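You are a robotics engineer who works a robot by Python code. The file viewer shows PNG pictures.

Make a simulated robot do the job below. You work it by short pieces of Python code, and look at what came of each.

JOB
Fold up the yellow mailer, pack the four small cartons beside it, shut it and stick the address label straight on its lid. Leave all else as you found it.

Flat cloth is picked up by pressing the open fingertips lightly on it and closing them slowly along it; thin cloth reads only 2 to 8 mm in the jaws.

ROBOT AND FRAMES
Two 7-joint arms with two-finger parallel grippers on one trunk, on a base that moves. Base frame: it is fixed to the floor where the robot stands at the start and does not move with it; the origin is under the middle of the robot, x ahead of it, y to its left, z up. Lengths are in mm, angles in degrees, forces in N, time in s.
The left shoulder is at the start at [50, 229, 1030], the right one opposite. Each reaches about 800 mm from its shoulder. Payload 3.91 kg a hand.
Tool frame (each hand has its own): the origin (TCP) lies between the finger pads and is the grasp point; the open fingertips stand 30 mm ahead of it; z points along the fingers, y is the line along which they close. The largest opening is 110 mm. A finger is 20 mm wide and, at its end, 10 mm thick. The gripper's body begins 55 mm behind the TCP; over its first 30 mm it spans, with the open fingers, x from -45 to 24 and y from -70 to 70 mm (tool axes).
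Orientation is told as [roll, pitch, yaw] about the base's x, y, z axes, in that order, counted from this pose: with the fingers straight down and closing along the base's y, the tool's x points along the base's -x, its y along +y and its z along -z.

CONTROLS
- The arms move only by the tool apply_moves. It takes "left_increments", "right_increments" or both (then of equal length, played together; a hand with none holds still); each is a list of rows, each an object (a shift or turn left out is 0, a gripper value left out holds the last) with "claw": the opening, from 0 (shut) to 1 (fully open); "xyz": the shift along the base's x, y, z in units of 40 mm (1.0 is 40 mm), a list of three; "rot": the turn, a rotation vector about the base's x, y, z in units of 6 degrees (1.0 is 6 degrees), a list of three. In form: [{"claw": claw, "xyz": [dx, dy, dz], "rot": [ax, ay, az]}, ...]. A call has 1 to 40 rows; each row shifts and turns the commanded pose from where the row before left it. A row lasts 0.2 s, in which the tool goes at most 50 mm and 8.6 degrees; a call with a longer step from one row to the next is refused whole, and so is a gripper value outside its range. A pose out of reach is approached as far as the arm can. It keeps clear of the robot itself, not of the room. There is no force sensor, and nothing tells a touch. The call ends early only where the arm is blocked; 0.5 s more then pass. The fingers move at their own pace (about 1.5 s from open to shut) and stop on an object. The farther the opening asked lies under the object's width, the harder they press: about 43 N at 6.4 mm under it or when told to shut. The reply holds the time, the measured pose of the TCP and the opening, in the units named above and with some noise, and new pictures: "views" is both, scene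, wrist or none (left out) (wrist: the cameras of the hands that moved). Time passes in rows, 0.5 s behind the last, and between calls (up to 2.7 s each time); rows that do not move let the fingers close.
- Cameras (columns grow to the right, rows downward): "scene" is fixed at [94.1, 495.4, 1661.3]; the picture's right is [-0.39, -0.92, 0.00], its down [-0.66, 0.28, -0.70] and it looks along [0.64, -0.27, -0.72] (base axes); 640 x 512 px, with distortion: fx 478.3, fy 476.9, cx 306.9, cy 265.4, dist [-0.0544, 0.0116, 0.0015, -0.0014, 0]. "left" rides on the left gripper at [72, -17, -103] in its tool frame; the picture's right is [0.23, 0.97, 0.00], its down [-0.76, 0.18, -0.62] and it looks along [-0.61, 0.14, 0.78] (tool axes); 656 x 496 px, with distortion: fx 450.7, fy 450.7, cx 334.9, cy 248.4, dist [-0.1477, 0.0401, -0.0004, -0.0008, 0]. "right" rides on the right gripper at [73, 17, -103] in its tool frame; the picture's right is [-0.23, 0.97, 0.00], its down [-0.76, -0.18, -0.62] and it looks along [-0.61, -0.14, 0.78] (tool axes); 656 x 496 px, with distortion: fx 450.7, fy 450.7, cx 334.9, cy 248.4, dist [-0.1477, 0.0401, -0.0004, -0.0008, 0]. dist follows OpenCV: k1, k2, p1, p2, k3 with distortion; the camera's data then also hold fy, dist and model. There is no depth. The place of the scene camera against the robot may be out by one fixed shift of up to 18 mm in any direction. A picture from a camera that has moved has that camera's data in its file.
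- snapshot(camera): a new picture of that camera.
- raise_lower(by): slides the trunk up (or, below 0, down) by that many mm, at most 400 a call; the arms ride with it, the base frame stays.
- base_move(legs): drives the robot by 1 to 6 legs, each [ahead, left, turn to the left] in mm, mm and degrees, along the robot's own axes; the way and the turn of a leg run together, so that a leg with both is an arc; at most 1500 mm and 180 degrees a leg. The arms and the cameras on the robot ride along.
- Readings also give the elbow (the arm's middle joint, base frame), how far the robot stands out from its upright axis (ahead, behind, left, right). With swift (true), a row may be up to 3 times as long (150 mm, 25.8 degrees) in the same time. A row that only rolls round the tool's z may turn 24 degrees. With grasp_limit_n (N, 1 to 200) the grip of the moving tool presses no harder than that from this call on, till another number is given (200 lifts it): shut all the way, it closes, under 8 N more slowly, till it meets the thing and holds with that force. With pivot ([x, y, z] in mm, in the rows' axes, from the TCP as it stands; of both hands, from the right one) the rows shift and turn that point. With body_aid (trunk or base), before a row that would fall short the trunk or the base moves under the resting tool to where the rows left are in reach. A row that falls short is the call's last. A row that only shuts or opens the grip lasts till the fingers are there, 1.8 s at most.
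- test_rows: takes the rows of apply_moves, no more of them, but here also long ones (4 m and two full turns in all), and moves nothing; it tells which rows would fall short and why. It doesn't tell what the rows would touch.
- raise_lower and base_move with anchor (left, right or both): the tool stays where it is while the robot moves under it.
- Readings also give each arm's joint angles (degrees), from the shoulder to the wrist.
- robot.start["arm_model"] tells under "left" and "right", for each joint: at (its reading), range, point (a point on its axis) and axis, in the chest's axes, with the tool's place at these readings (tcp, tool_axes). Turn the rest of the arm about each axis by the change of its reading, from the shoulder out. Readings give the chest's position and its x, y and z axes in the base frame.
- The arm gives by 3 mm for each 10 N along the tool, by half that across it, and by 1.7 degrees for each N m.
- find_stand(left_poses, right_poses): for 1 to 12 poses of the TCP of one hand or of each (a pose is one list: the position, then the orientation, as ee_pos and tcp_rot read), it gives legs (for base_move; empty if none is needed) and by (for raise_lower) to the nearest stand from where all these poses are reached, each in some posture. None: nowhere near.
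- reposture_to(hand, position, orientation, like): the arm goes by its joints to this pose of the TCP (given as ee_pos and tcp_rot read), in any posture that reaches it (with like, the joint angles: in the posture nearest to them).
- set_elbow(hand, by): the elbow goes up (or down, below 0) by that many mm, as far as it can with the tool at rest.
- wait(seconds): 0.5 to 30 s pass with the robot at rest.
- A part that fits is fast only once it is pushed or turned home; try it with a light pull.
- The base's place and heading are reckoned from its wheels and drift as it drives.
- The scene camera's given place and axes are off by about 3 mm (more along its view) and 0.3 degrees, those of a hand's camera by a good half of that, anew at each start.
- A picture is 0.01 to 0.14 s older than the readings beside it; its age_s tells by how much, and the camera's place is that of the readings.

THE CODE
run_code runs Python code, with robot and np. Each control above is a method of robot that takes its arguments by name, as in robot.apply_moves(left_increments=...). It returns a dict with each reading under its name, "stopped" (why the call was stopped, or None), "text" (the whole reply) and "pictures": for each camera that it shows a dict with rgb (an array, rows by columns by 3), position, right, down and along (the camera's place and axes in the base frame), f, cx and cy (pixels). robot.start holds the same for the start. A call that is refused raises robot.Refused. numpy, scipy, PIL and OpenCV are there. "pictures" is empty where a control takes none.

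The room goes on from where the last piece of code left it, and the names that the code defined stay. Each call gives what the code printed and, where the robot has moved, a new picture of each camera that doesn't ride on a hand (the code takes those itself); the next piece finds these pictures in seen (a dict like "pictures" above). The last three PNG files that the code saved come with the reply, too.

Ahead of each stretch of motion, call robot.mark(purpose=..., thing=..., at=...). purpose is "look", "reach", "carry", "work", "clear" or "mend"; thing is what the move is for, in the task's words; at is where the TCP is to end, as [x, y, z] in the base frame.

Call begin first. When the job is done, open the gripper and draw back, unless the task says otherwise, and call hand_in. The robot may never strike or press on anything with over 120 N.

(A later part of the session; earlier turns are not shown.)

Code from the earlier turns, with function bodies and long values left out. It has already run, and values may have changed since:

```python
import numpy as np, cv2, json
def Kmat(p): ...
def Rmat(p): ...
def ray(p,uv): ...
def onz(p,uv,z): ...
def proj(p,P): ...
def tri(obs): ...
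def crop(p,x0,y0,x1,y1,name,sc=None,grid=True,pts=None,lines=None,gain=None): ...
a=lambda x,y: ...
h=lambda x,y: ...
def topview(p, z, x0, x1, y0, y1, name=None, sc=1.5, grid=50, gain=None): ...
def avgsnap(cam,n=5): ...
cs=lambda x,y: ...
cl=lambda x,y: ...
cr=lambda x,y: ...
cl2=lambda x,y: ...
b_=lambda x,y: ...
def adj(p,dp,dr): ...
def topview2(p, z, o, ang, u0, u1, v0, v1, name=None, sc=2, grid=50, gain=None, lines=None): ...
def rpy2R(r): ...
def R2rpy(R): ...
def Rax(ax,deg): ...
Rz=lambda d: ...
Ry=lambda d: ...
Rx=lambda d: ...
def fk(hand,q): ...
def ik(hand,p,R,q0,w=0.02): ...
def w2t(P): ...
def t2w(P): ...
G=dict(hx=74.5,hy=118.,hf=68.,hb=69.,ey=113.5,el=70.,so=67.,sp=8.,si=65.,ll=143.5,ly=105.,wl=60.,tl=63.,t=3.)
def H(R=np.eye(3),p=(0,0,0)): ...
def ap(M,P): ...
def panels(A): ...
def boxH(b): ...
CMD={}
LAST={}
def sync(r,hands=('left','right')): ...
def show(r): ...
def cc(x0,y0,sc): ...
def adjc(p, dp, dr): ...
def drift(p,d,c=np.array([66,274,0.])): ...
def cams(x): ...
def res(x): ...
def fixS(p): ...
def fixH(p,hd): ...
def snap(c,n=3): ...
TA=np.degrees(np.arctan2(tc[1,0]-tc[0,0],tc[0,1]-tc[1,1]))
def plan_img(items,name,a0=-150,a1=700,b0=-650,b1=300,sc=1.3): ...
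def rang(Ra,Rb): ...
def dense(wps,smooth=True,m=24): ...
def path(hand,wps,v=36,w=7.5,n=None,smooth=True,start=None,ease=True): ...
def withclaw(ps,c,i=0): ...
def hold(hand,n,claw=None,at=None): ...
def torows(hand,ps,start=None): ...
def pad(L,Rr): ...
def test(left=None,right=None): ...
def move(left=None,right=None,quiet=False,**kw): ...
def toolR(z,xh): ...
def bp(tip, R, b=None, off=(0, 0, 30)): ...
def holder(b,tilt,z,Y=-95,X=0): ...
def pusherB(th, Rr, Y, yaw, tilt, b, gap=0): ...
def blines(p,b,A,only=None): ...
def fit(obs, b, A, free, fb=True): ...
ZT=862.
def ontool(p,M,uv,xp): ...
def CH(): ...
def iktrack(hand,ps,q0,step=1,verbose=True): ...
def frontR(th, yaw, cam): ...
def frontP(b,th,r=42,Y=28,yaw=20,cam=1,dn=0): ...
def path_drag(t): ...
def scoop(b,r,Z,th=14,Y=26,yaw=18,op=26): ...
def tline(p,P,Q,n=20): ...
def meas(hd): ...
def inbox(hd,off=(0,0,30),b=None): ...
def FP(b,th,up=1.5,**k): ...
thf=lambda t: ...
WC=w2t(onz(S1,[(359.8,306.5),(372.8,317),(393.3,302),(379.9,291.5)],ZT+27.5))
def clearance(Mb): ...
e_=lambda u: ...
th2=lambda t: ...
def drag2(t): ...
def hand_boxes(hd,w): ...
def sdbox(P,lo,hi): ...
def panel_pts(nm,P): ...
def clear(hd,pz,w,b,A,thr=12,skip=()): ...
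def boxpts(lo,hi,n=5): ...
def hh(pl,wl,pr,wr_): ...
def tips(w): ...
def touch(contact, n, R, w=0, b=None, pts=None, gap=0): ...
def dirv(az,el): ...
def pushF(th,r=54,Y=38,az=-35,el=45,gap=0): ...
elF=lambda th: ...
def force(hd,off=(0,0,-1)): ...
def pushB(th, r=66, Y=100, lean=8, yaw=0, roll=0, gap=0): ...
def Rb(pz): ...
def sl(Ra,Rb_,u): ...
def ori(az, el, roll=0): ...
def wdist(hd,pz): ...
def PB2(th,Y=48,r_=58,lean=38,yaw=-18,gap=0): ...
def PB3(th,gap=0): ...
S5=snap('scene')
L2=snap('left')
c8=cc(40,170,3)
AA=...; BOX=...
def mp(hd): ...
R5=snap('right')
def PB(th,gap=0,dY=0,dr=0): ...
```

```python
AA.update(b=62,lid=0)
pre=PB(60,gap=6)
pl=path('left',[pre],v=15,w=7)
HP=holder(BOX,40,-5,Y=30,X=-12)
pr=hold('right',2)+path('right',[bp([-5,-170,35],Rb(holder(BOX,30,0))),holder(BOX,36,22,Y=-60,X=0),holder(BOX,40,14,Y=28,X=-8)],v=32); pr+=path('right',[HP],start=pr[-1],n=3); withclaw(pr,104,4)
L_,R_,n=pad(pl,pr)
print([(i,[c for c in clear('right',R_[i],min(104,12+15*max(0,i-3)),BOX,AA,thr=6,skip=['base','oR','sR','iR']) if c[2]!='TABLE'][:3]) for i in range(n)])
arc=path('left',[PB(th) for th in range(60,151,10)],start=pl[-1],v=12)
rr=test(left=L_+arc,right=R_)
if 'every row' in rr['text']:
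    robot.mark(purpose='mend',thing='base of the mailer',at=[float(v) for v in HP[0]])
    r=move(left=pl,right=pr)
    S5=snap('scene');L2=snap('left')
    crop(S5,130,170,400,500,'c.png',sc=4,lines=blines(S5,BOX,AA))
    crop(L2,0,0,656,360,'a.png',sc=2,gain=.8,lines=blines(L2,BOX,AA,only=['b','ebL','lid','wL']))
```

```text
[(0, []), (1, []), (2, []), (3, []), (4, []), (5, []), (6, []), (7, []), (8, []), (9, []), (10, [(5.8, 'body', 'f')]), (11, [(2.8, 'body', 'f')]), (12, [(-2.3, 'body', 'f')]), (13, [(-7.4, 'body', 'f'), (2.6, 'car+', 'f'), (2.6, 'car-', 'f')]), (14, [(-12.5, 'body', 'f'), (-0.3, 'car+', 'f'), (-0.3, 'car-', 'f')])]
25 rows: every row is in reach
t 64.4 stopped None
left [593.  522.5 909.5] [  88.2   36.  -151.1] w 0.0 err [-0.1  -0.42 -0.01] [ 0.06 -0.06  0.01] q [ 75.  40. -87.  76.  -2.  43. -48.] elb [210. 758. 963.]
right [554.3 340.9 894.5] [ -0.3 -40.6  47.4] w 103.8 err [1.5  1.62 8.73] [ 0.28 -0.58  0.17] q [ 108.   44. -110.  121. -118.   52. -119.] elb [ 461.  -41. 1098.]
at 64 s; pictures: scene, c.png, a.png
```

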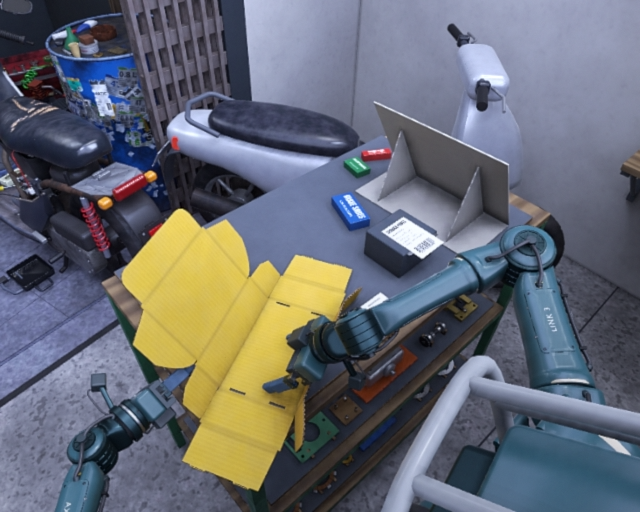

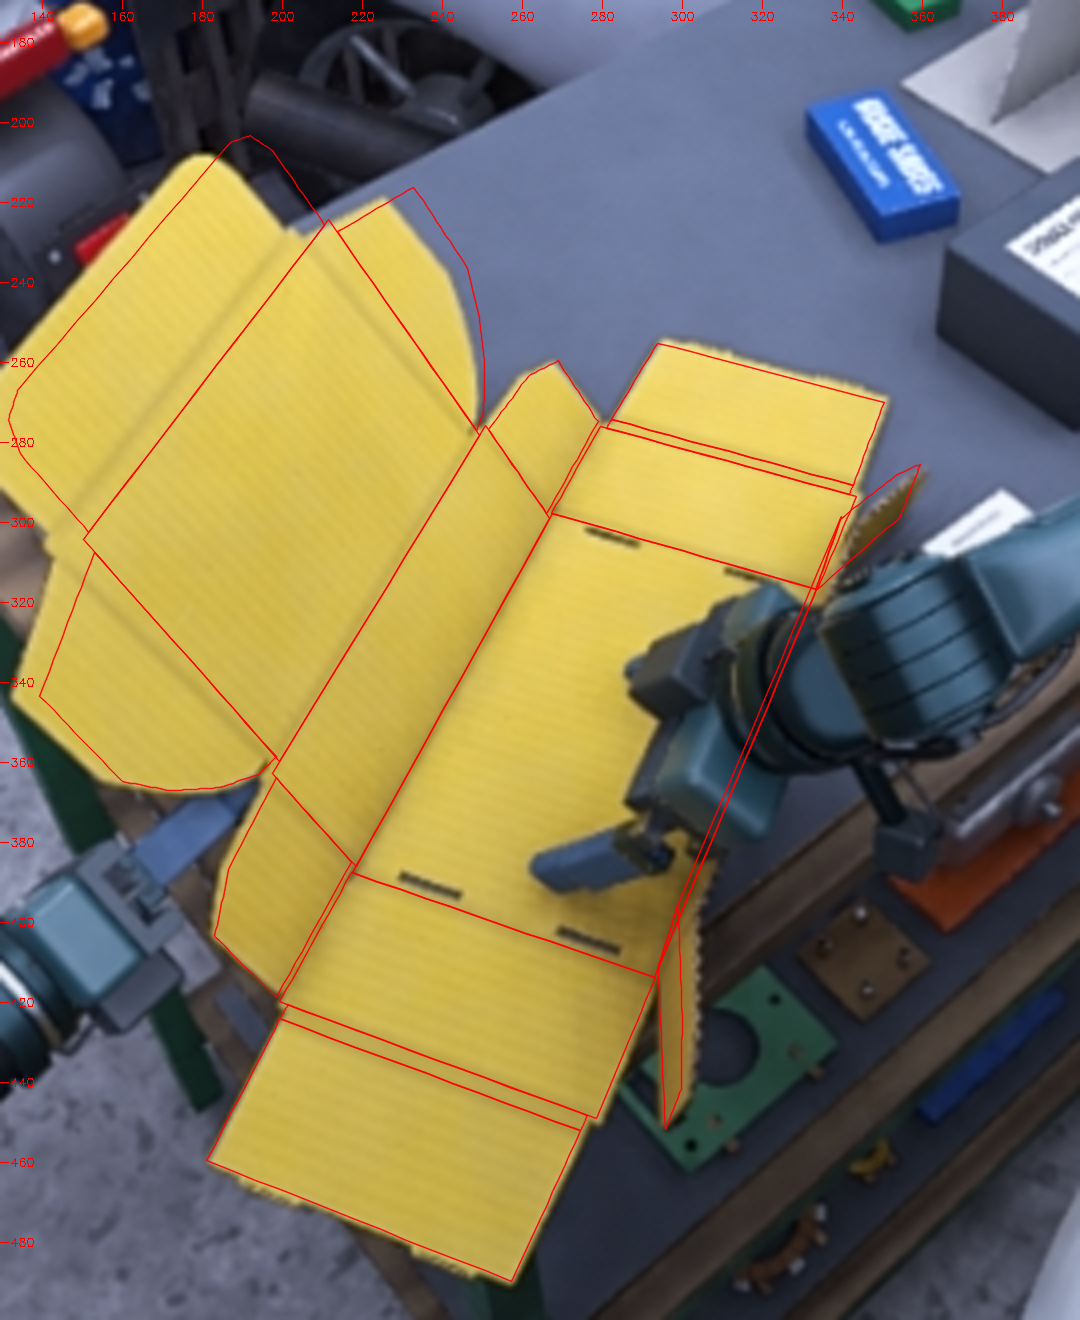

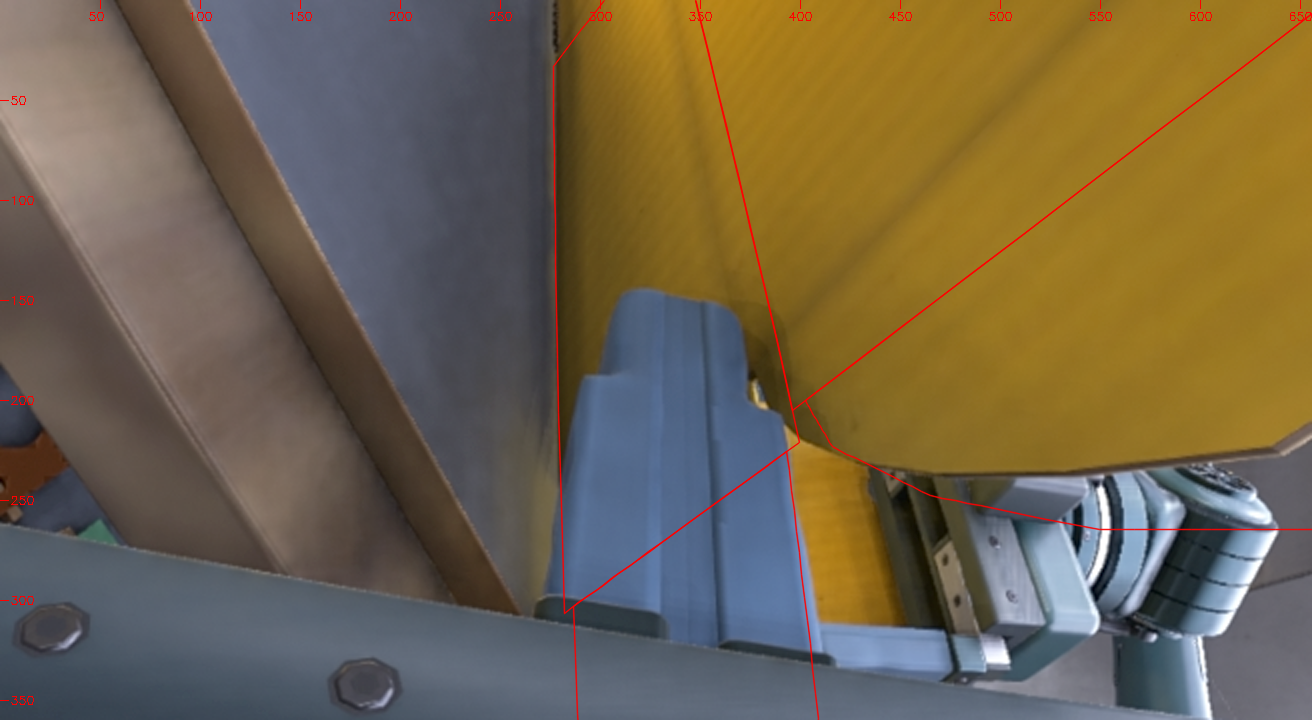

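```python
BOX,AA=fit([(S5,c8(0,0)and cc(130,170,4)(585,529),'base',(55,-107.8,1.3))]+[(S5,cc(130,170,4)(*uv),pn,l) for uv,pn,l in [((399,876),'base',(55,107.8,1.3)),((621,950),'base',(-55,107.8,1.3)),((184,1163),'iL',(69,66,1.3)),((517,1284),'iL',(-69,66,1.3)),((661,339),'iR',(69,-66,1.3)),((888,395),'iR',(-69,-66,1.3)),((385,197),'wR',(117,-60,1.3)),((12,697),'wL',(117,60,1.3)),((288,228),'lid',(143.5,-105,1.3)),((551,360),'ebR',(50,-71.5,1.3)),((205,935),'ebL',(50,71.5,1.3))]],BOX,{**AA,'b':55},['b','lid'])
arc=path('left',[PB(th) for th in list(range(60,141,10))+[150]],v=12,w=6)
robot.mark(purpose='work',thing='back wall of the mailer',at=[float(v) for v in arc[-1][0]])
r=move(left=arc);print('F',force('left',off=(0,0,0)))
S5=snap('scene');L2=snap('left')
crop(S5,100,200,420,512,'c.png',sc=3,lines=blines(S5,BOX,{**AA,'b':143,'lid':-12}))
crop(L2,0,0,656,360,'a.png',sc=2,gain=1,lines=blines(L2,BOX,{**AA,'b':143,'lid':-12},only=['b','ebL','lid','wL']))
```

```text
box [595.18 341.99  46.81] {'b': 55.0, 'lid': -0.2} res [-1.   0.9 -0.6 -1.2 -0.7 -0.3  4.9 -0.8 -2.2 -0.6 -0.5  0.8 -0.6  1.8 -0.1 -0.2 -1.4  0.4  1.5  0.6  0.4  0.7  0.2  0.3]
t 67.0 stopped None
left [549.2 450.  923.5] [ 42.2  33.  175. ] w 0.0 err [2.81 5.84 6.31] [-0.46 -1.02  0.84] q [ 112.   32. -120.   92.  -26.   33.  -14.] elb [ 237.  732. 1129.]
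right [554.7 340.  893.6] [ -0.2 -40.8  47. ] w 103.8 err [1.9  0.72 7.83] [ 0.48 -0.66 -0.17] q [ 108.   44. -110.  121. -118.   53. -118.] elb [ 461.  -41. 1098.]
F [34.23 -4.24 26.84]
at 67 s; pictures: scene, c.png, a.png
```

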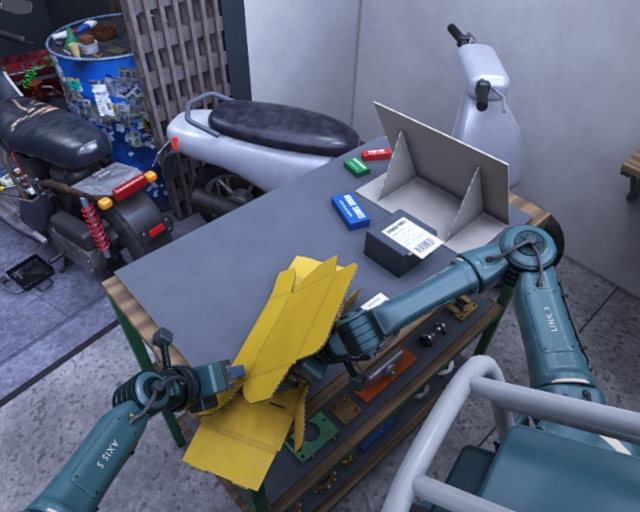

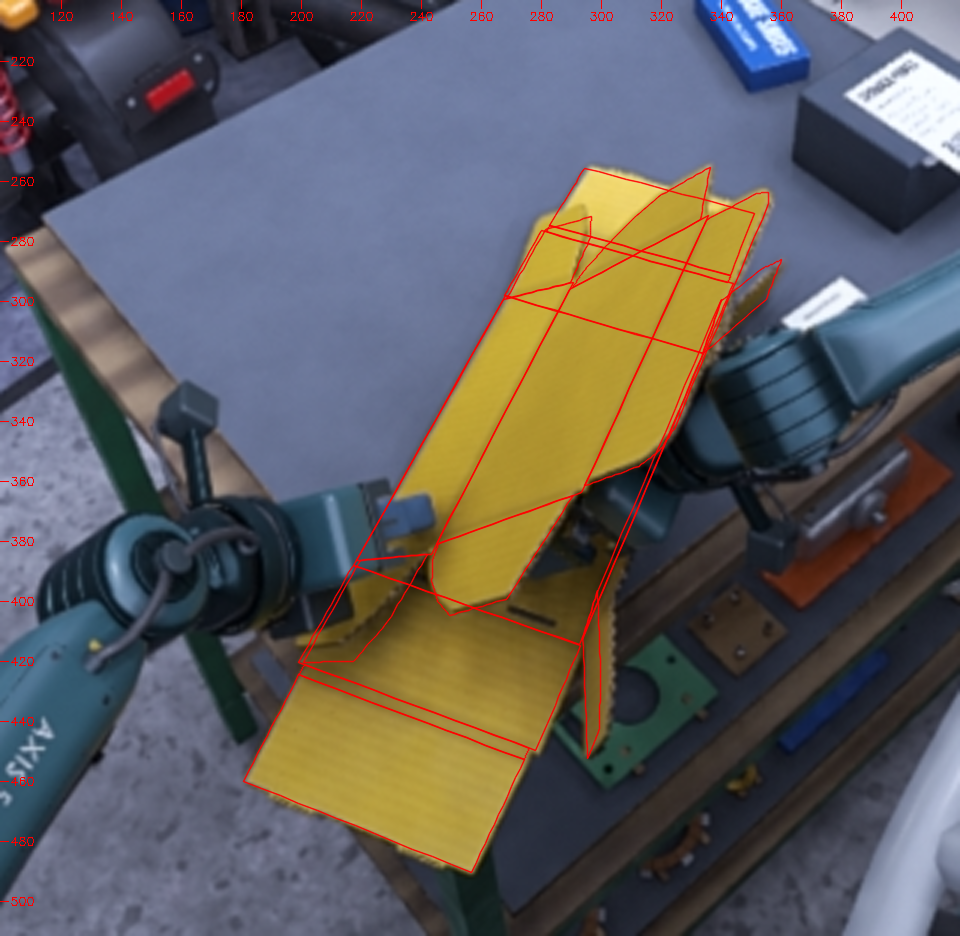

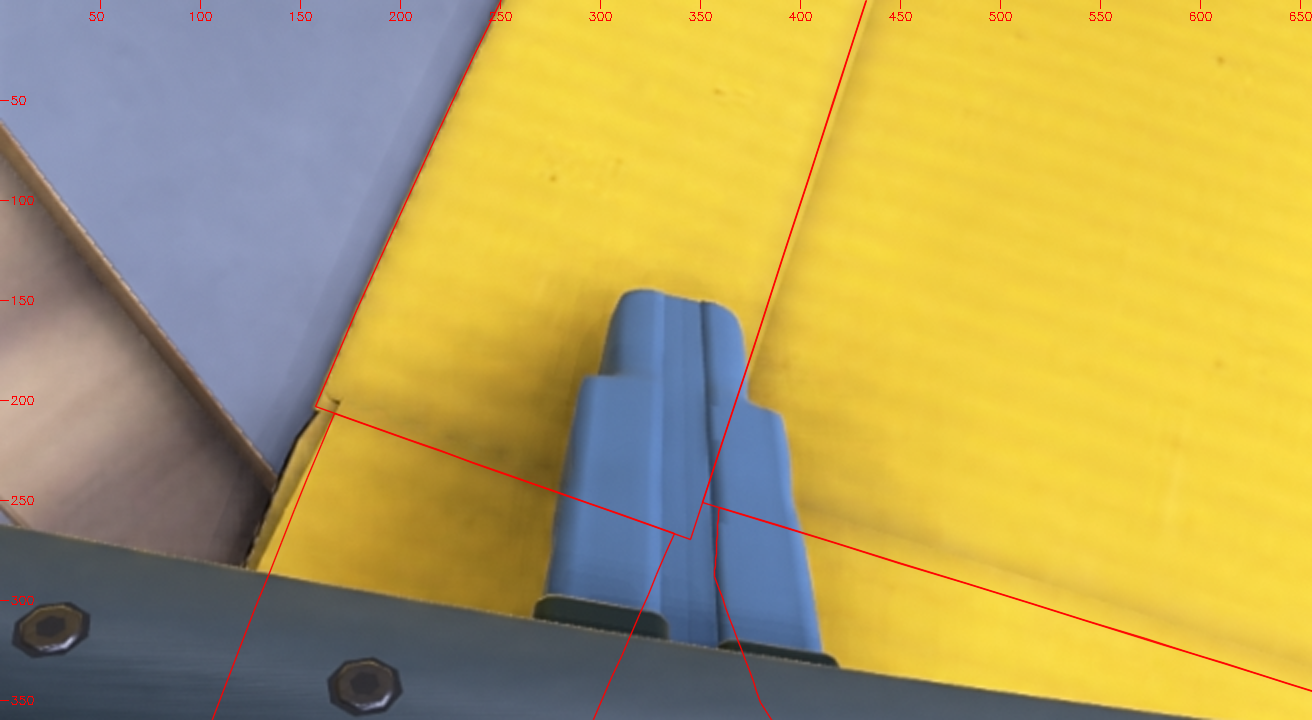

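```python
def earP(wall,sg,wa,e,psi,el,d=54,r_=33,gap=0,roll=-90,b=None):
    # wall 'b' or 'f', sg +1 left; psi: azimuth from tip to wrist for the left side (mirrored on the right)
    k=('eb' if wall=='b' else 'ef')+('L' if sg>0 else 'R')
    M=panels({wall:wa,k:e})[k][0]; c=ap(M,[r_ if wall=='b' else -r_,sg*d,-1.3]); n=-M[:3,2]
    return touch(c,n,ori(sg*psi+180,el,roll),gap=gap,b=b)
def EB(e,wa=75,sg=1,gap=0): return earP('b',sg,wa,e,np.interp(e,[-20,45,90,135,180],[52,85,112,138,152]),np.interp(e,[-20,90,180],[30,45,55]),gap=gap)
A_=dict(AA,b=75,lid=-4)
HP2=holder(BOX,10,-4,Y=-60,X=5)
for e in (-20,10,45,90,135,175):
    p_=EB(e);print(e,round(wdist('left',p_)),[c for c in clear('left',p_,0,BOX,{**A_,'ebL':e},thr=10) if 'tip' not in c[1] or c[2]!='ebL'][:4],hh(p_,0,HP2,76))
back=path('left',[PB(th) for th in (135,120,105,90,75)]+[PB(66,gap=6,dY=15),EB(-22,gap=10)],v=20,w=7)
for i,p_ in enumerate(back): print(i,[c for c in clear('left',p_,0,BOX,{**A_,'ebL':-18},thr=4)][:3])
pr=hold('right',9)+path('right',[holder(BOX,30,14,Y=10,X=0),holder(BOX,12,12,Y=-56,X=5)],v=25); pr+=path('right',[HP2],start=pr[-1],n=3); withclaw(pr,76,11)
L_,R_,n=pad(back,pr)
arc=path('left',[EB(e) for e in range(-15,181,15)],start=back[-1],v=14)
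print(len(back),len(pr));test(left=L_+arc,right=R_)
```

```text
-20 533 [(3.2, 'fin+', 'ebL')] (177.7, 'tip-', 'body')
10 455 [(6.3, 'fin+', 'ebL')] (175.0, 'tip-', 'body')
45 380 [] (158.3, 'tip+', 'body')
90 345 [] (116.4, 'tip+', 'body')
135 399 [] (59.3, 'body', 'body')
175 455 [(3.2, 'tip-', 'b'), (7.8, 'tip+', 'b')] (21.6, 'body', 'body')
0 [(-7.1, 'cam', 'wL'), (-4.6, 'body', 'ebL'), (-4.2, 'body', 'wL')]
1 [(-10.2, 'body', 'wL'), (-7.2, 'body', 'ebL'), (-4.1, 'wrist', 'wL')]
2 [(-9.0, 'body', 'ebL'), (-8.6, 'body', 'wL'), (-0.2, 'car-', 'wL')]
3 [(-7.4, 'body', 'ebL'), (-6.7, 'body', 'wL'), (-1.7, 'fin-', 'ebL')]
4 [(-7.3, 'fin-', 'ebL'), (-4.4, 'body', 'wL'), (-3.6, 'body', 'ebL')]
5 [(-6.1, 'tip-', 'b'), (-6.0, 'tip+', 'wL'), (-5.9, 'fin+', 'wL')]
6 [(-0.9, 'tip+', 'b'), (0.4, 'fin+', 'ebL'), (1.3, 'tip+', 'ebL')]
7 []
8 []
9 []
10 []
11 []
12 []
13 []
14 []
15 []
16 []
17 []
18 []
19 18
37 rows: every row is in reach
at 67 s; pictures: scene
```

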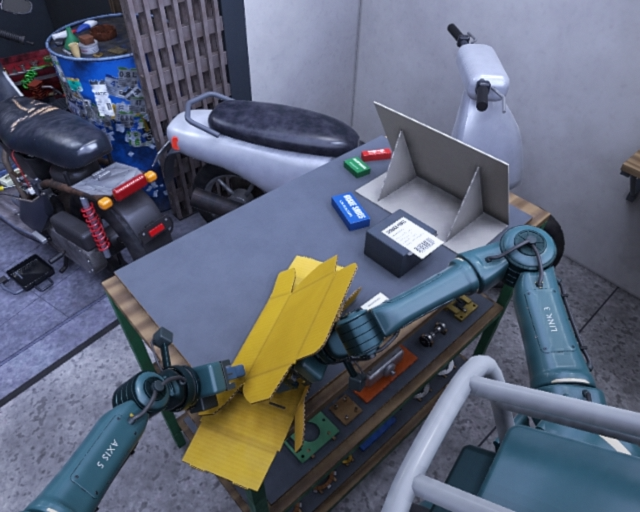

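```python
robot.mark(purpose='reach',thing='left back ear of the mailer',at=[float(v) for v in back[-1][0]])
r=move(left=back,right=pr)
S5=snap('scene');L2=snap('left')
crop(S5,130,170,400,500,'c.png',sc=4,lines=blines(S5,BOX,{**A_,'ebL':-15}))
crop(L2,0,0,656,360,'a.png',sc=2,gain=.8,lines=blines(L2,BOX,{**A_,'ebL':-15},only=['b','ebL','lid','wL']))
```

```text
t 72.1 stopped None
left [561.2 562.3 896.5] [ 0.  60.4 99. ] w 0.0 err [-1.67  0.14 -3.12] [-0.4  -0.06  0.19] q [ 86.  35. -91.  61. -31.  73. -85.] elb [ 239.  750. 1014.]
right [637.3 302.  894.8] [  0.  -10.2  46.9] w 75.4 err [-1.48  1.22  5.69] [ 0.15 -0.14  0.09] q [ 108.   33. -108.   84.  -78.   74. -160.] elb [ 476.    9. 1107.]
at 72 s; pictures: scene, c.png, a.png
```

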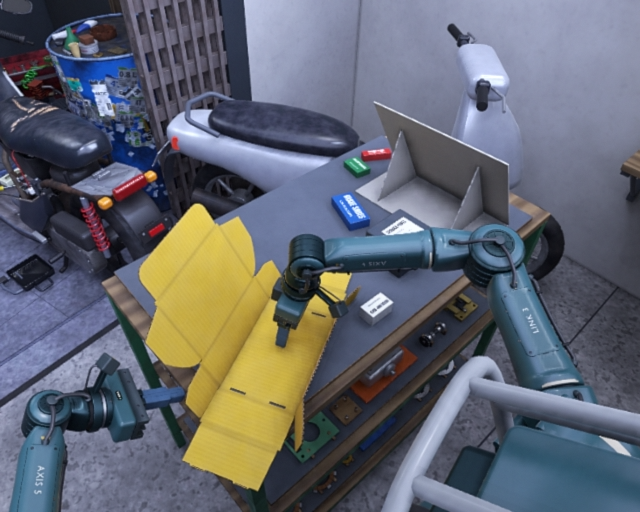

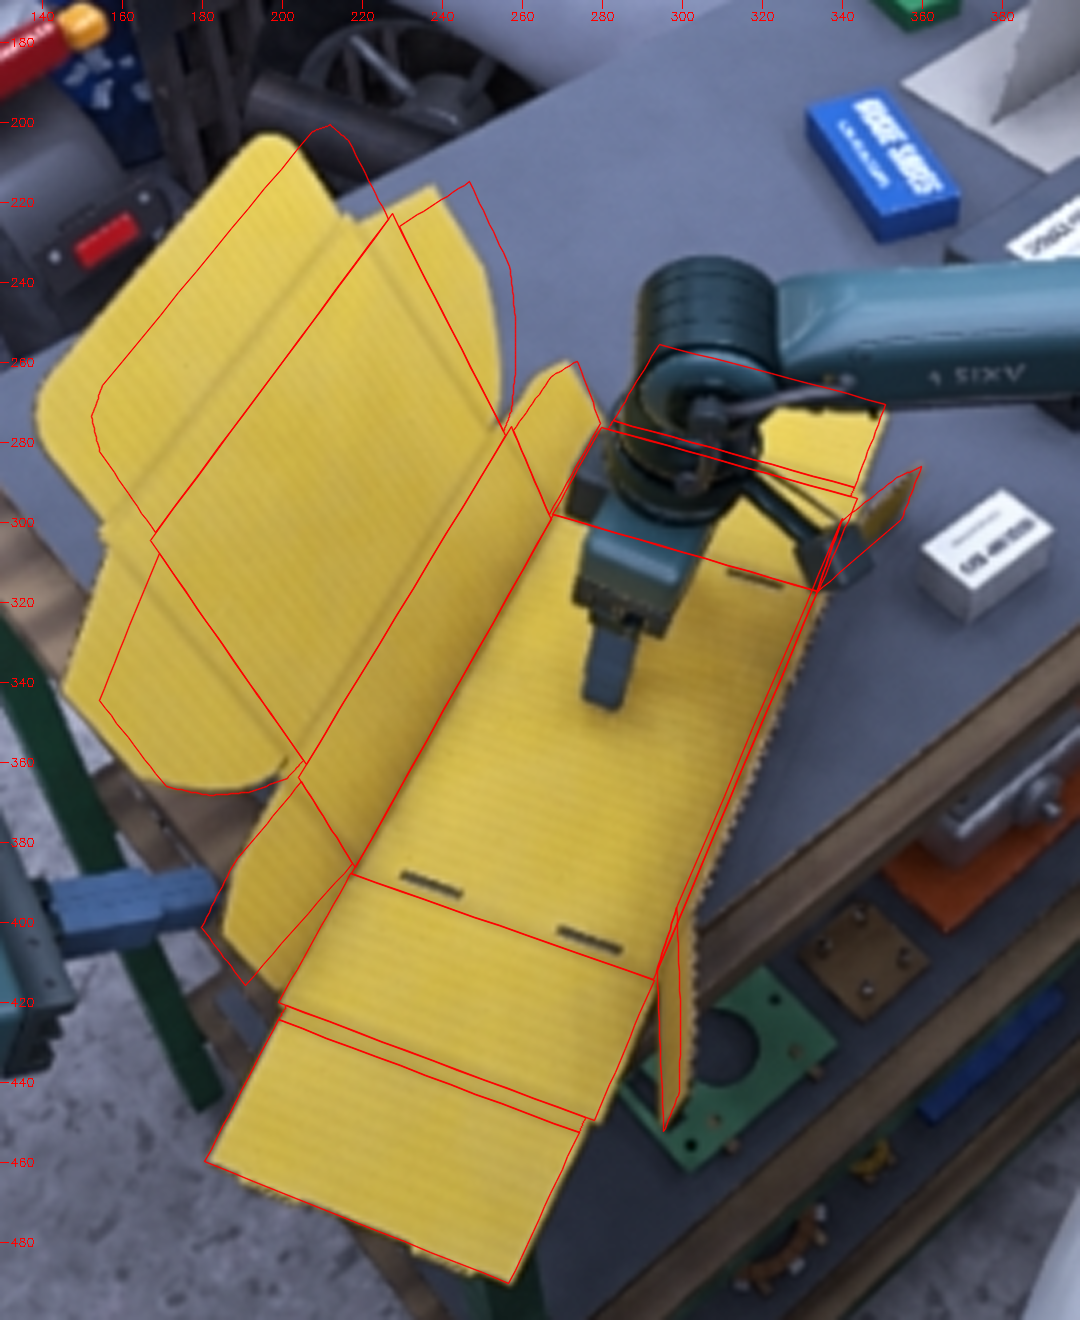

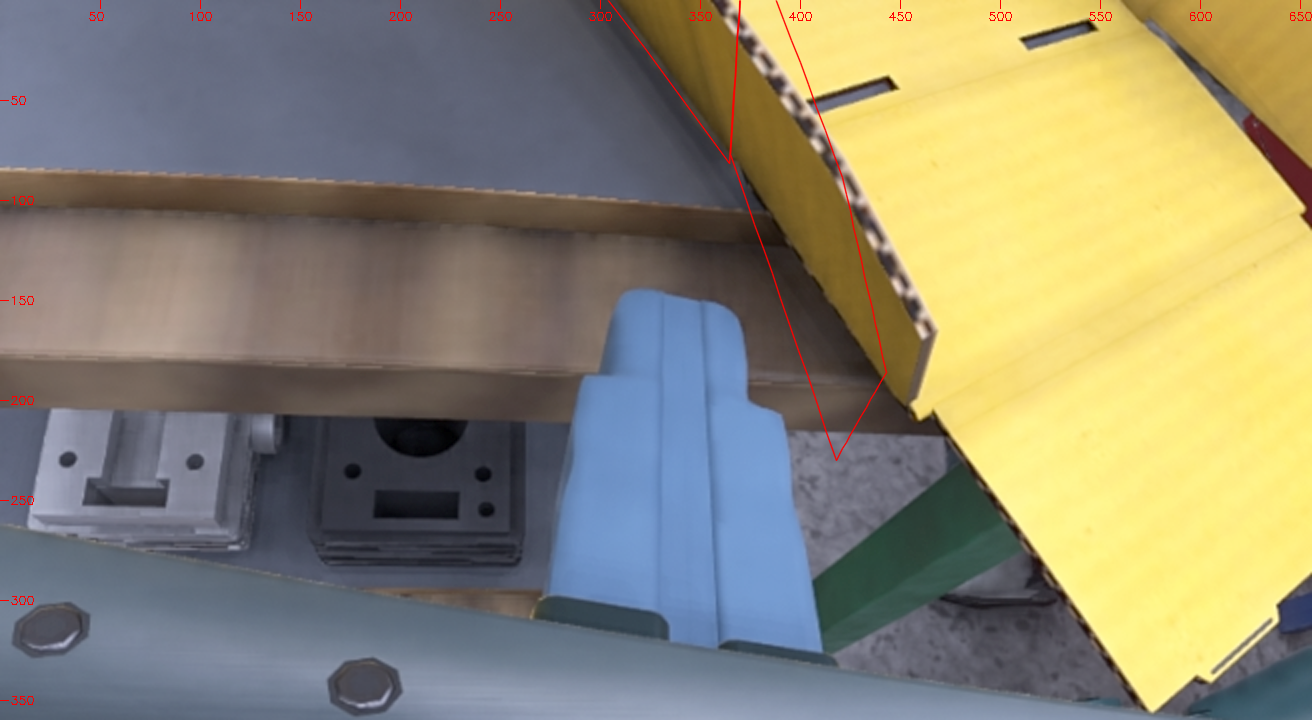

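```python
c9=cc(130,170,4)
BOX,AA=fit([(S5,c9(*uv),pn,l) for uv,pn,l in [((401,874),'base',(55,107.8,1.3)),((622,950),'base',(-55,107.8,1.3)),((784,586),'base',(-55,-107.8,1.3)),((205,1162),'iL',(69,66,1.3)),((517,1284),'iL',(-69,66,1.3)),((433,185),'wR',(117,-60,1.3)),((64,690),'wL',(117,60,1.3)),((347,213),'lid',(143.5,-105,1.3)),((103,535),'lid',(143.5,105,1.3)),((568,360),'ebR',(50,-71.5,1.3)),((224,930),'ebL',(50,71.5,1.3)),((285,765),'b',(69,108,1.3)),((500,428),'b',(69,-108,1.3)),((694,922),'f',(-68,112,0)),((672,1128),'efL',(-50,71.5,0))]]
 +[(L2,h(931,332),'ebL',(50,71.5,0)),(L2,h(914,402),'ebL',(3.5,71.5,0)),(L2,h(895,83),'base',(24,107.8,1.3)),(L2,h(1096,26),'base',(-55,107.8,1.3)),(L2,h(1023,44),'base',(-24,107.8,1.3))],BOX,{**AA,'b':70},['b','lid','ebL','f','efL'])
crop(S5,130,170,400,500,'c.png',sc=4,lines=blines(S5,BOX,AA))
```

```text
box [593.09 336.56  45.74] {'b': 62.0, 'lid': 0.5, 'ebL': 0.6, 'f': 72.4, 'efL': -16.9} res [ 1.3 -1.5  1.1 -0.3  1.7  1.6  1.1 -2.4 -1.6 -1.   1.3 -0.2 -2.3 -0.6  1.4  0.7 -0.4 -0.9  2.7  0.1  0.4  0.1  1.  -0.9  0.3  0.4  3.1 -1.3  1.3 -6.6  0.5
  1.8  1.7  1.4 -1.3 -0.8 -1.2  1.1 -0.3  1.3]
at 72 s; pictures: c.png
```

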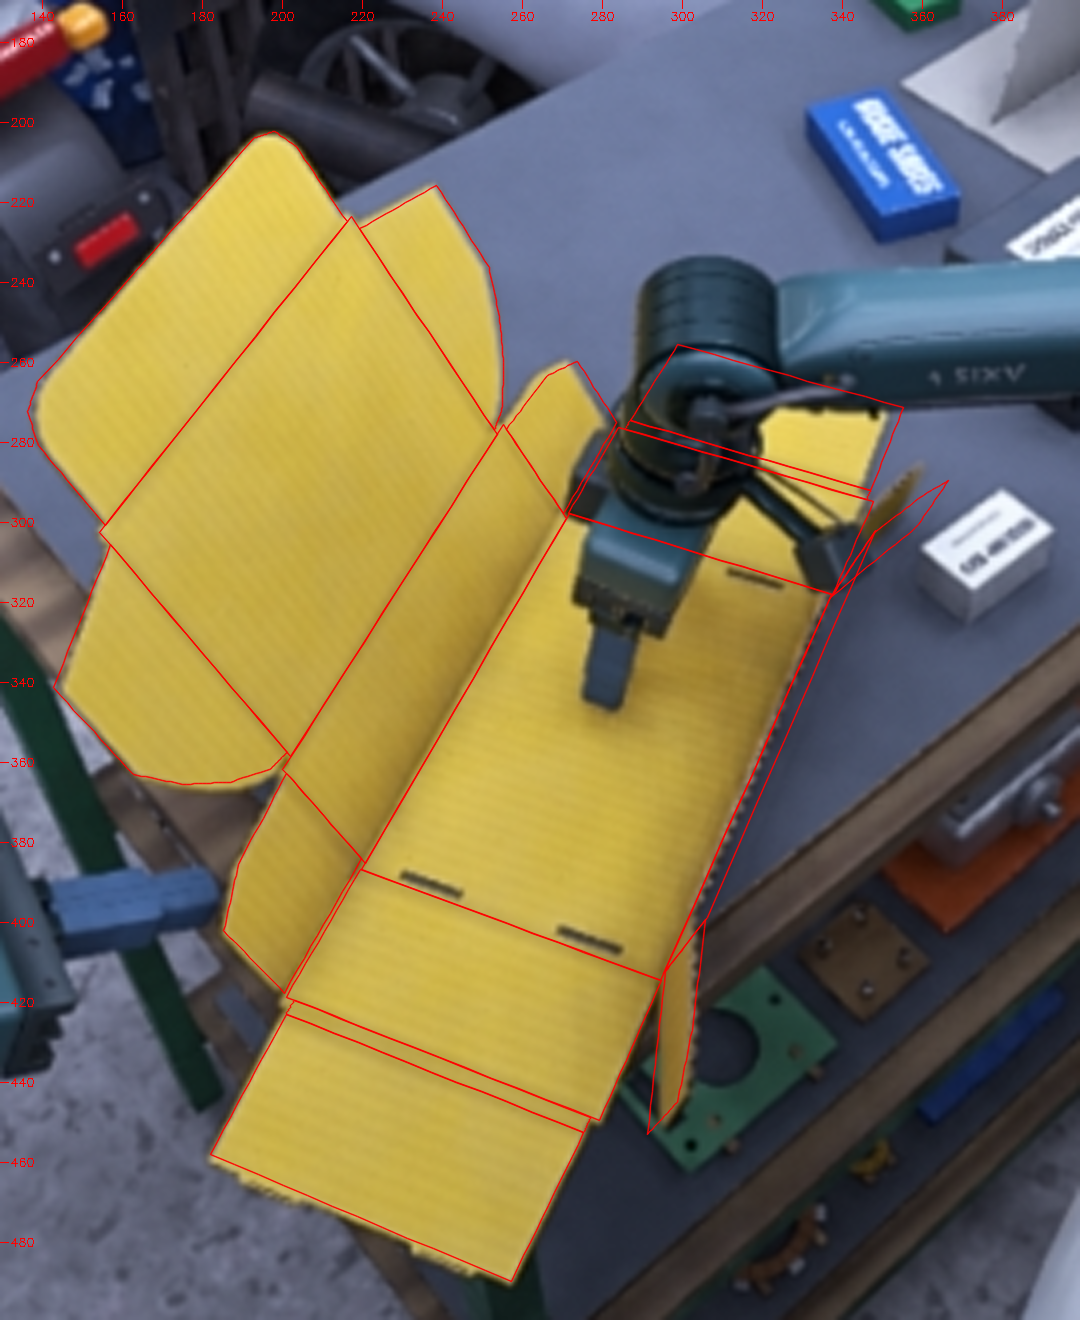

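```python
print(LAST['robot x, y, heading'],LAST['chest position'],LAST['chest axes'])
obsS=[(S5,c9(*uv),pn,l) for uv,pn,l in [((401,874),'base',(55,107.8,1.3)),((622,950),'base',(-55,107.8,1.3)),((784,586),'base',(-55,-107.8,1.3)),((205,1162),'iL',(69,66,1.3)),((517,1284),'iL',(-69,66,1.3)),((433,185),'wR',(117,-60,1.3)),((64,690),'wL',(117,60,1.3)),((347,213),'lid',(143.5,-105,1.3)),((103,535),'lid',(143.5,105,1.3)),((568,360),'ebR',(50,-71.5,1.3)),((224,930),'ebL',(50,71.5,1.3)),((285,765),'b',(69,108,1.3)),((500,428),'b',(69,-108,1.3)),((694,922),'f',(-68,112,0)),((672,1128),'efL',(-50,71.5,0))]]
B1,A1=fit(obsS,BOX,AA,['b','lid','ebL','ebR','f','efL'])
L2=snap('left');R5=snap('right')
B2,A2=fit([(L2,h(931,332),'ebL',(50,71.5,0)),(L2,h(914,402),'ebL',(3.5,71.5,0)),(L2,h(895,83),'base',(24,107.8,1.3)),(L2,h(1096,26),'base',(-55,107.8,1.3)),(L2,h(1023,44),'base',(-24,107.8,1.3)),(L2,h(1150,712),'iL',(69,66,1.3))],BOX,AA,['b','ebL'])
crop(S5,130,170,400,500,'c.png',sc=4,lines=blines(S5,B1,A1),pts=proj(S5,np.r_[ap(meas('left'),tips(0)),ap(meas('right'),tips(76))]))
crop(L2,0,0,656,400,'a.png',sc=2,gain=.8,lines=blines(L2,B1,A1))
crop(R5,0,0,656,360,'b.png',sc=2,gain=1,lines=blines(R5,B1,A1))
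```

```text
[66.0, 274.7, 18.5] [62.6, 275.9, 1031.1] [[0.9488, 0.316, 0.0013], [-0.316, 0.9488, -0.0006], [-0.0014, 0.0002, 1.0]]
box [592.84 340.04  46.16] {'b': 64.7, 'lid': -1.1, 'ebL': 0.7, 'ebR': -2.9, 'f': 71.7, 'efL': -17.5} res [-0.2 -0.5 -0.2  0.5 -0.1  1.9 -0.1 -0.8 -2.4  0.1  1.   0.1 -2.   1.   1.3  1.1 -0.1  0.4  0.1  0.7 -0.2  1.7  0.6  0.4 -0.5  1.   2.3 -0.4  1.  -5.5]
box [592.69 335.72  45.88] {'b': 62.6, 'ebL': -0.5} res [ 1.1  1.7  1.   1.8  0.2 -1.6 -0.5  0.3  0.7  0.4 -3.4 -2.6]
at 72 s; pictures: c.png, a.png, b.png
```

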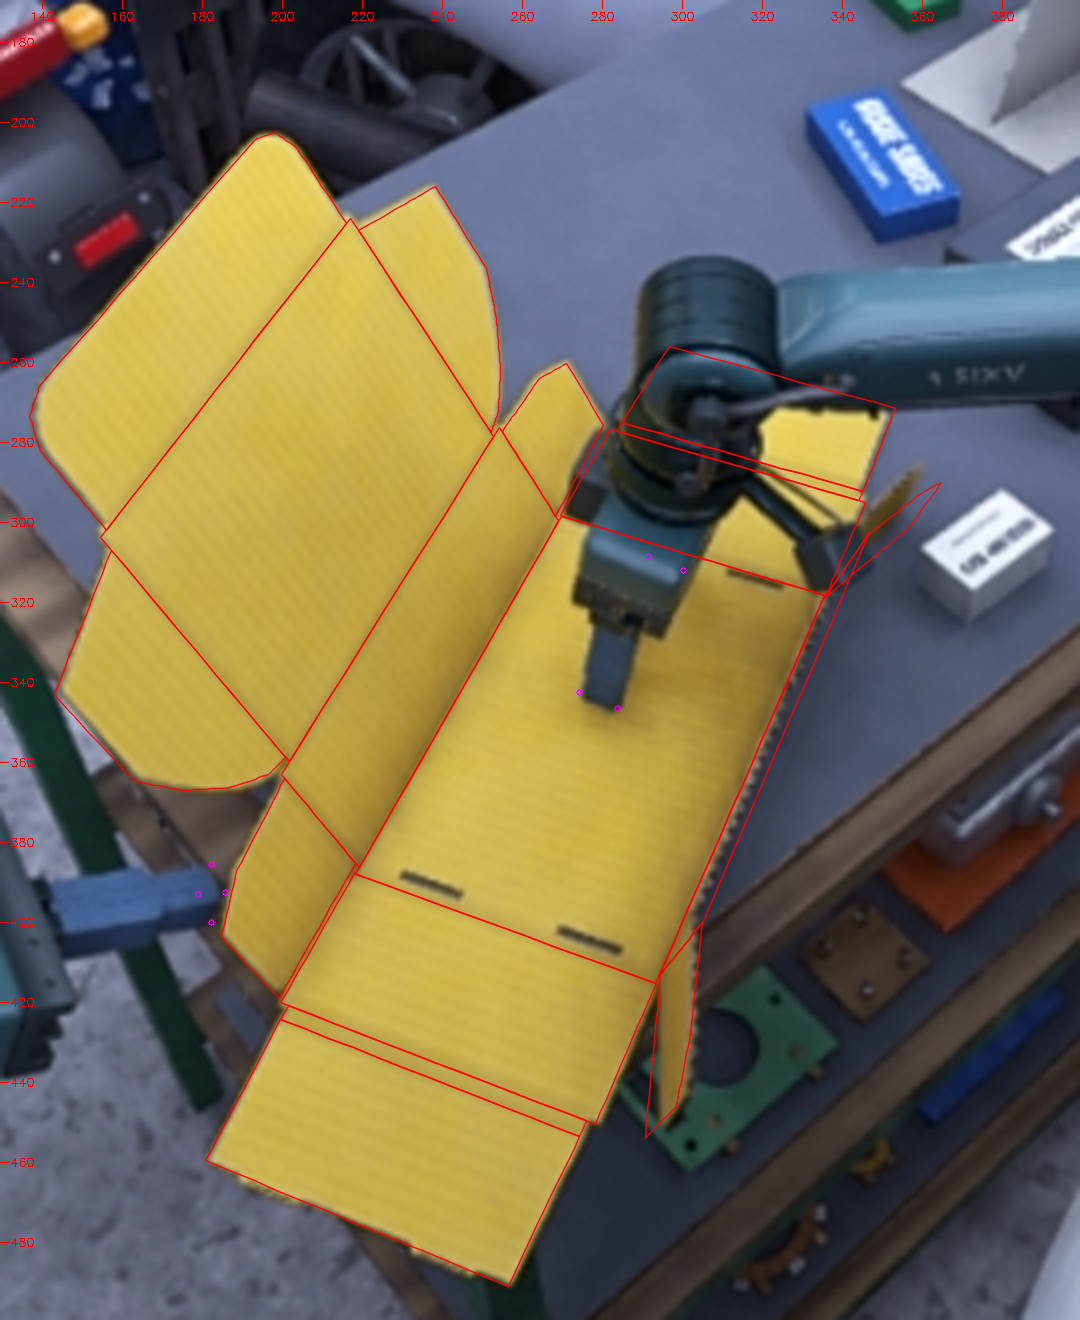

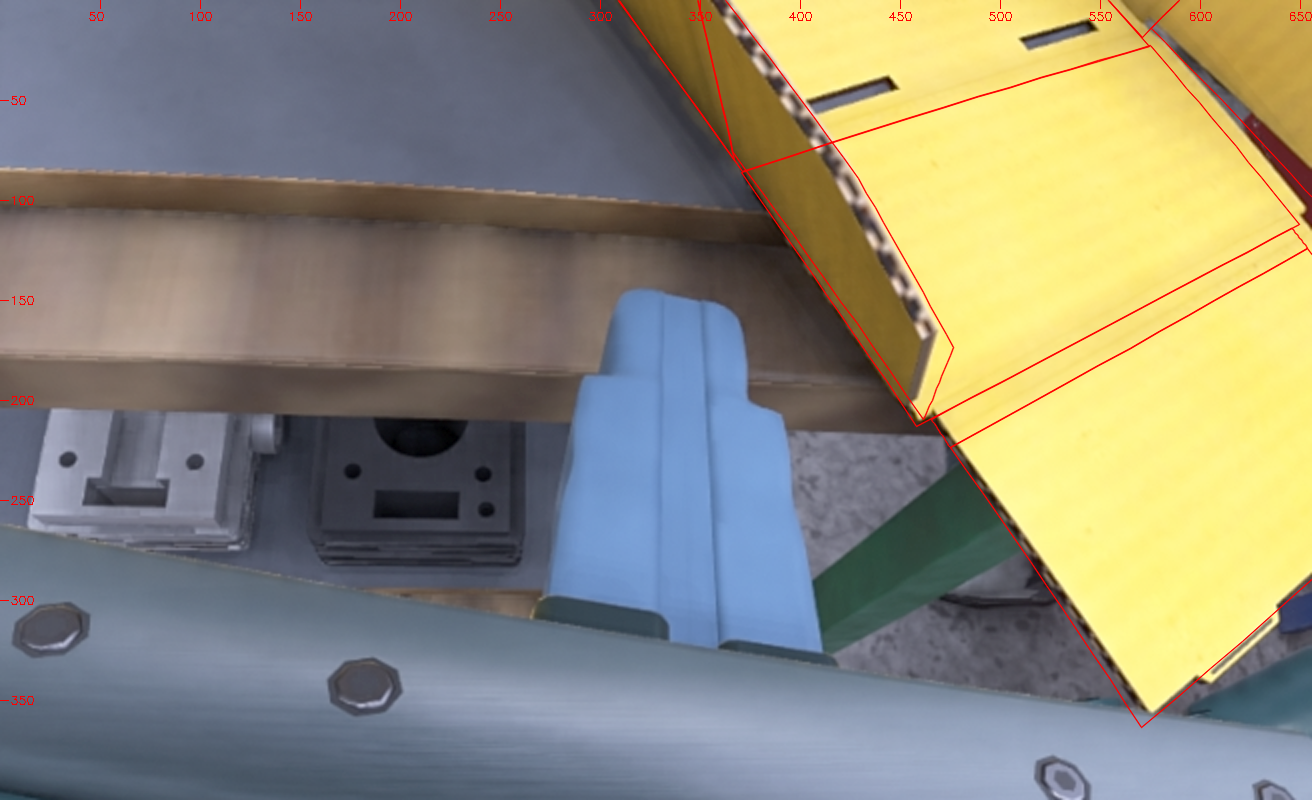

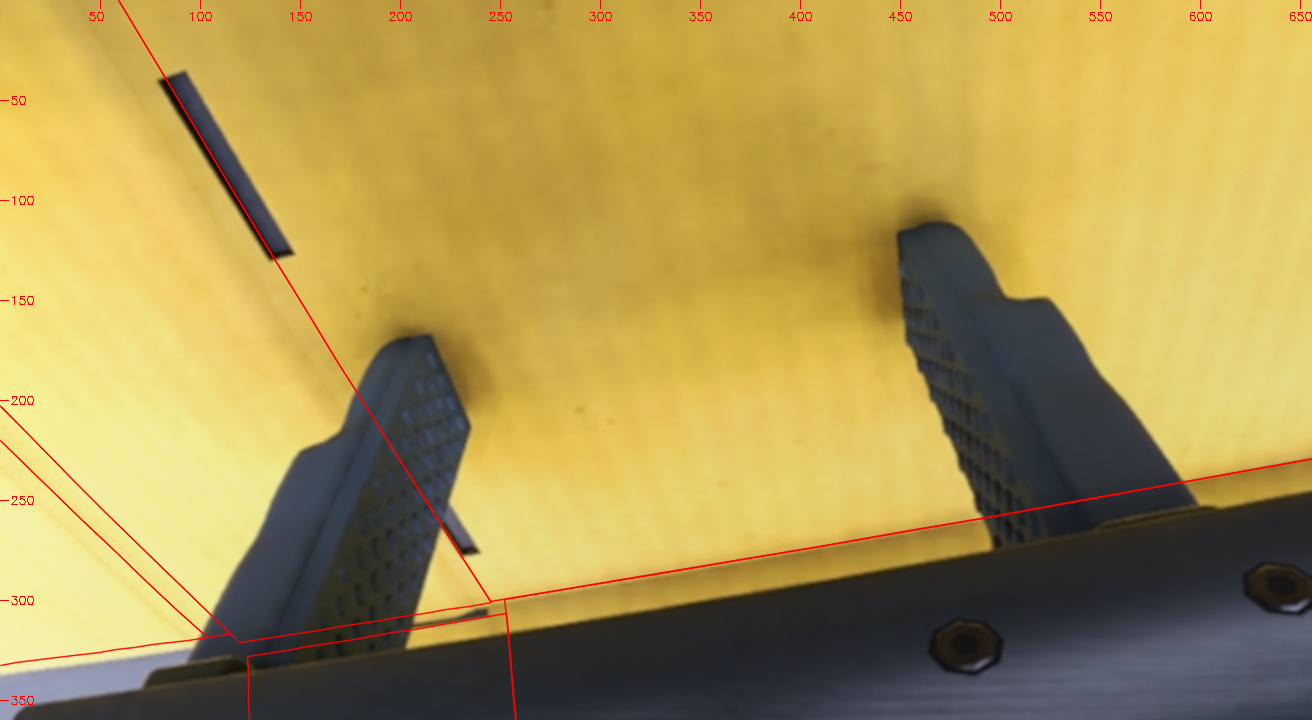

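```python
BOX=np.array([594.6,338.2,46.2]); AA=dict(f=75,b=65,lid=0,efL=-20,efR=-20,ebL=0,ebR=-3)
def wframe(wall,wa):
    if wall=='b': R=Ry(-wa); return np.array([G['hx'],0,1.3]),R[:,0],R[:,2]
    R=Ry(wa); return np.array([-G['hx'],0,1.3]),-R[:,0],R[:,2]
def SQ(wall,sg,wa,n,y,w,t,r_=38,b=None):
    # pushing finger's pad tip at (n, y) in the wall's frame, jaws w apart, closing along the wall's normal
    o,rad,nv=wframe(wall,wa); Yv=np.array([0,sg,0.]); z=-Yv*np.cos(np.radians(t))-rad*np.sin(np.radians(t))
    R=toolR(z,rad if t<80 else -Yv)
    return bp(o+rad*r_+Yv*y+nv*(n-w/2),R,b)
def earpath(wall,sg,wa0,w,t,e0=0,ye=75,r_=38):
    pts=[]
    for e in np.r_[np.arange(e0,71,15)]:
        c,s_=np.cos(np.radians(e)),np.sin(np.radians(e))
        pts.append((e,50*s_-11*c if e<60 else 38,112+48*c+(6 if e>=60 else 0)))
    pts+= [(90,38,115),(110,38,98),(135,37,ye)]
    return [(e,SQ(wall,sg,np.interp(e,[e0,60],[wa0,wa0+8]),n,y,w,t,r_)) for e,n,y in pts]
ep=earpath('b',1,66,60,12)
for e,p_ in ep: print(e,round(wdist('left',p_)),[c for c in clear('left',p_,60,BOX,{**AA,'b':np.interp(e,[0,60],[66,74]),'ebL':e},thr=9)][:5],hh(p_,60,CMD['right'],76)[0])
sq=SQ('b',1,88,4.2,75,5.8,12); print([c for c in clear('left',sq,5.8,BOX,{**AA,'b':88,'ebL':176},thr=9)][:8])
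```

```text
0 446 [(-0.3, 'tip+', 'ebL'), (0.2, 'fin+', 'ebL')] 171.1
15 432 [(-1.2, 'tip+', 'ebL'), (1.3, 'fin+', 'ebL')] 164.0
30 419 [(-2.8, 'tip+', 'ebL'), (5.7, 'fin+', 'ebL')] 155.2
45 408 [(-3.0, 'tip+', 'ebL')] 145.1
60 397 [(-0.8, 'tip+', 'ebL')] 140.0
90 409 [(-0.3, 'tip+', 'ebL')] 113.6
110 417 [(-2.2, 'tip+', 'ebL')] 97.3
135 430 [(-1.1, 'tip+', 'ebL'), (6.9, 'cam', 'wL')] 75.7
[(0.3, 'fin-', 'b'), (0.3, 'fin-', 'ebL'), (0.3, 'tip-', 'b'), (0.4, 'tip+', 'ebL'), (1.0, 'tip-', 'ebL'), (2.1, 'fin+', 'ebL'), (2.9, 'fin+', 'b'), (2.9, 'tip+', 'b')]
at 72 s; pictures: none, as the robot has not moved
```

```python
ep=earpath('b',1,66,56,9,ye=77)
p0=withclaw(path('left',[SQ('b',1,66,-19,160,56,9)],v=20,w=7),56)
p1=path('left',[p_ for e,p_ in ep],start=p0[-1],v=14)
sq=SQ('b',1,86,4.2,77,5.8,9)
p2=withclaw(path('left',[sq],start=p1[-1],n=4),0)
print(len(p0),len(p1)); rr=test(left=p0+p1+p2)
if 'every row' in rr['text']:
    robot.mark(purpose='work',thing='left back ear of the mailer',at=[float(v) for v in sq[0]])
    r=move(left=p0+p1+p2+hold('left',2,at=p2[-1]),grasp_limit_n=14)
    S5=snap('scene');L2=snap('left')
    crop(S5,130,170,400,500,'c.png',sc=4,lines=blines(S5,BOX,{**AA,'b':86,'ebL':176}))
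    crop(L2,0,0,656,400,'a.png',sc=2,gain=.8)
```

```text
9 11
24 rows: every row is in reach
t 78.0 stopped None
left [568.9 467.4 905.2] [ 23.9  80.4 159.7] w 29.7 err [-1.47  0.41 -0.78] [-0.05 -0.24 -0.09] q [ 77.  44. -90. 101. -25.   5. -73.] elb [195. 775. 979.]
right [637.4 301.9 894.8] [  0.  -10.2  46.9] w 75.4 err [-1.38  1.12  5.69] [ 0.15 -0.14  0.09] q [ 108.   33. -108.   84.  -78.   74. -160.] elb [ 478.   11. 1108.]
at 78 s; pictures: scene, c.png, a.png
```

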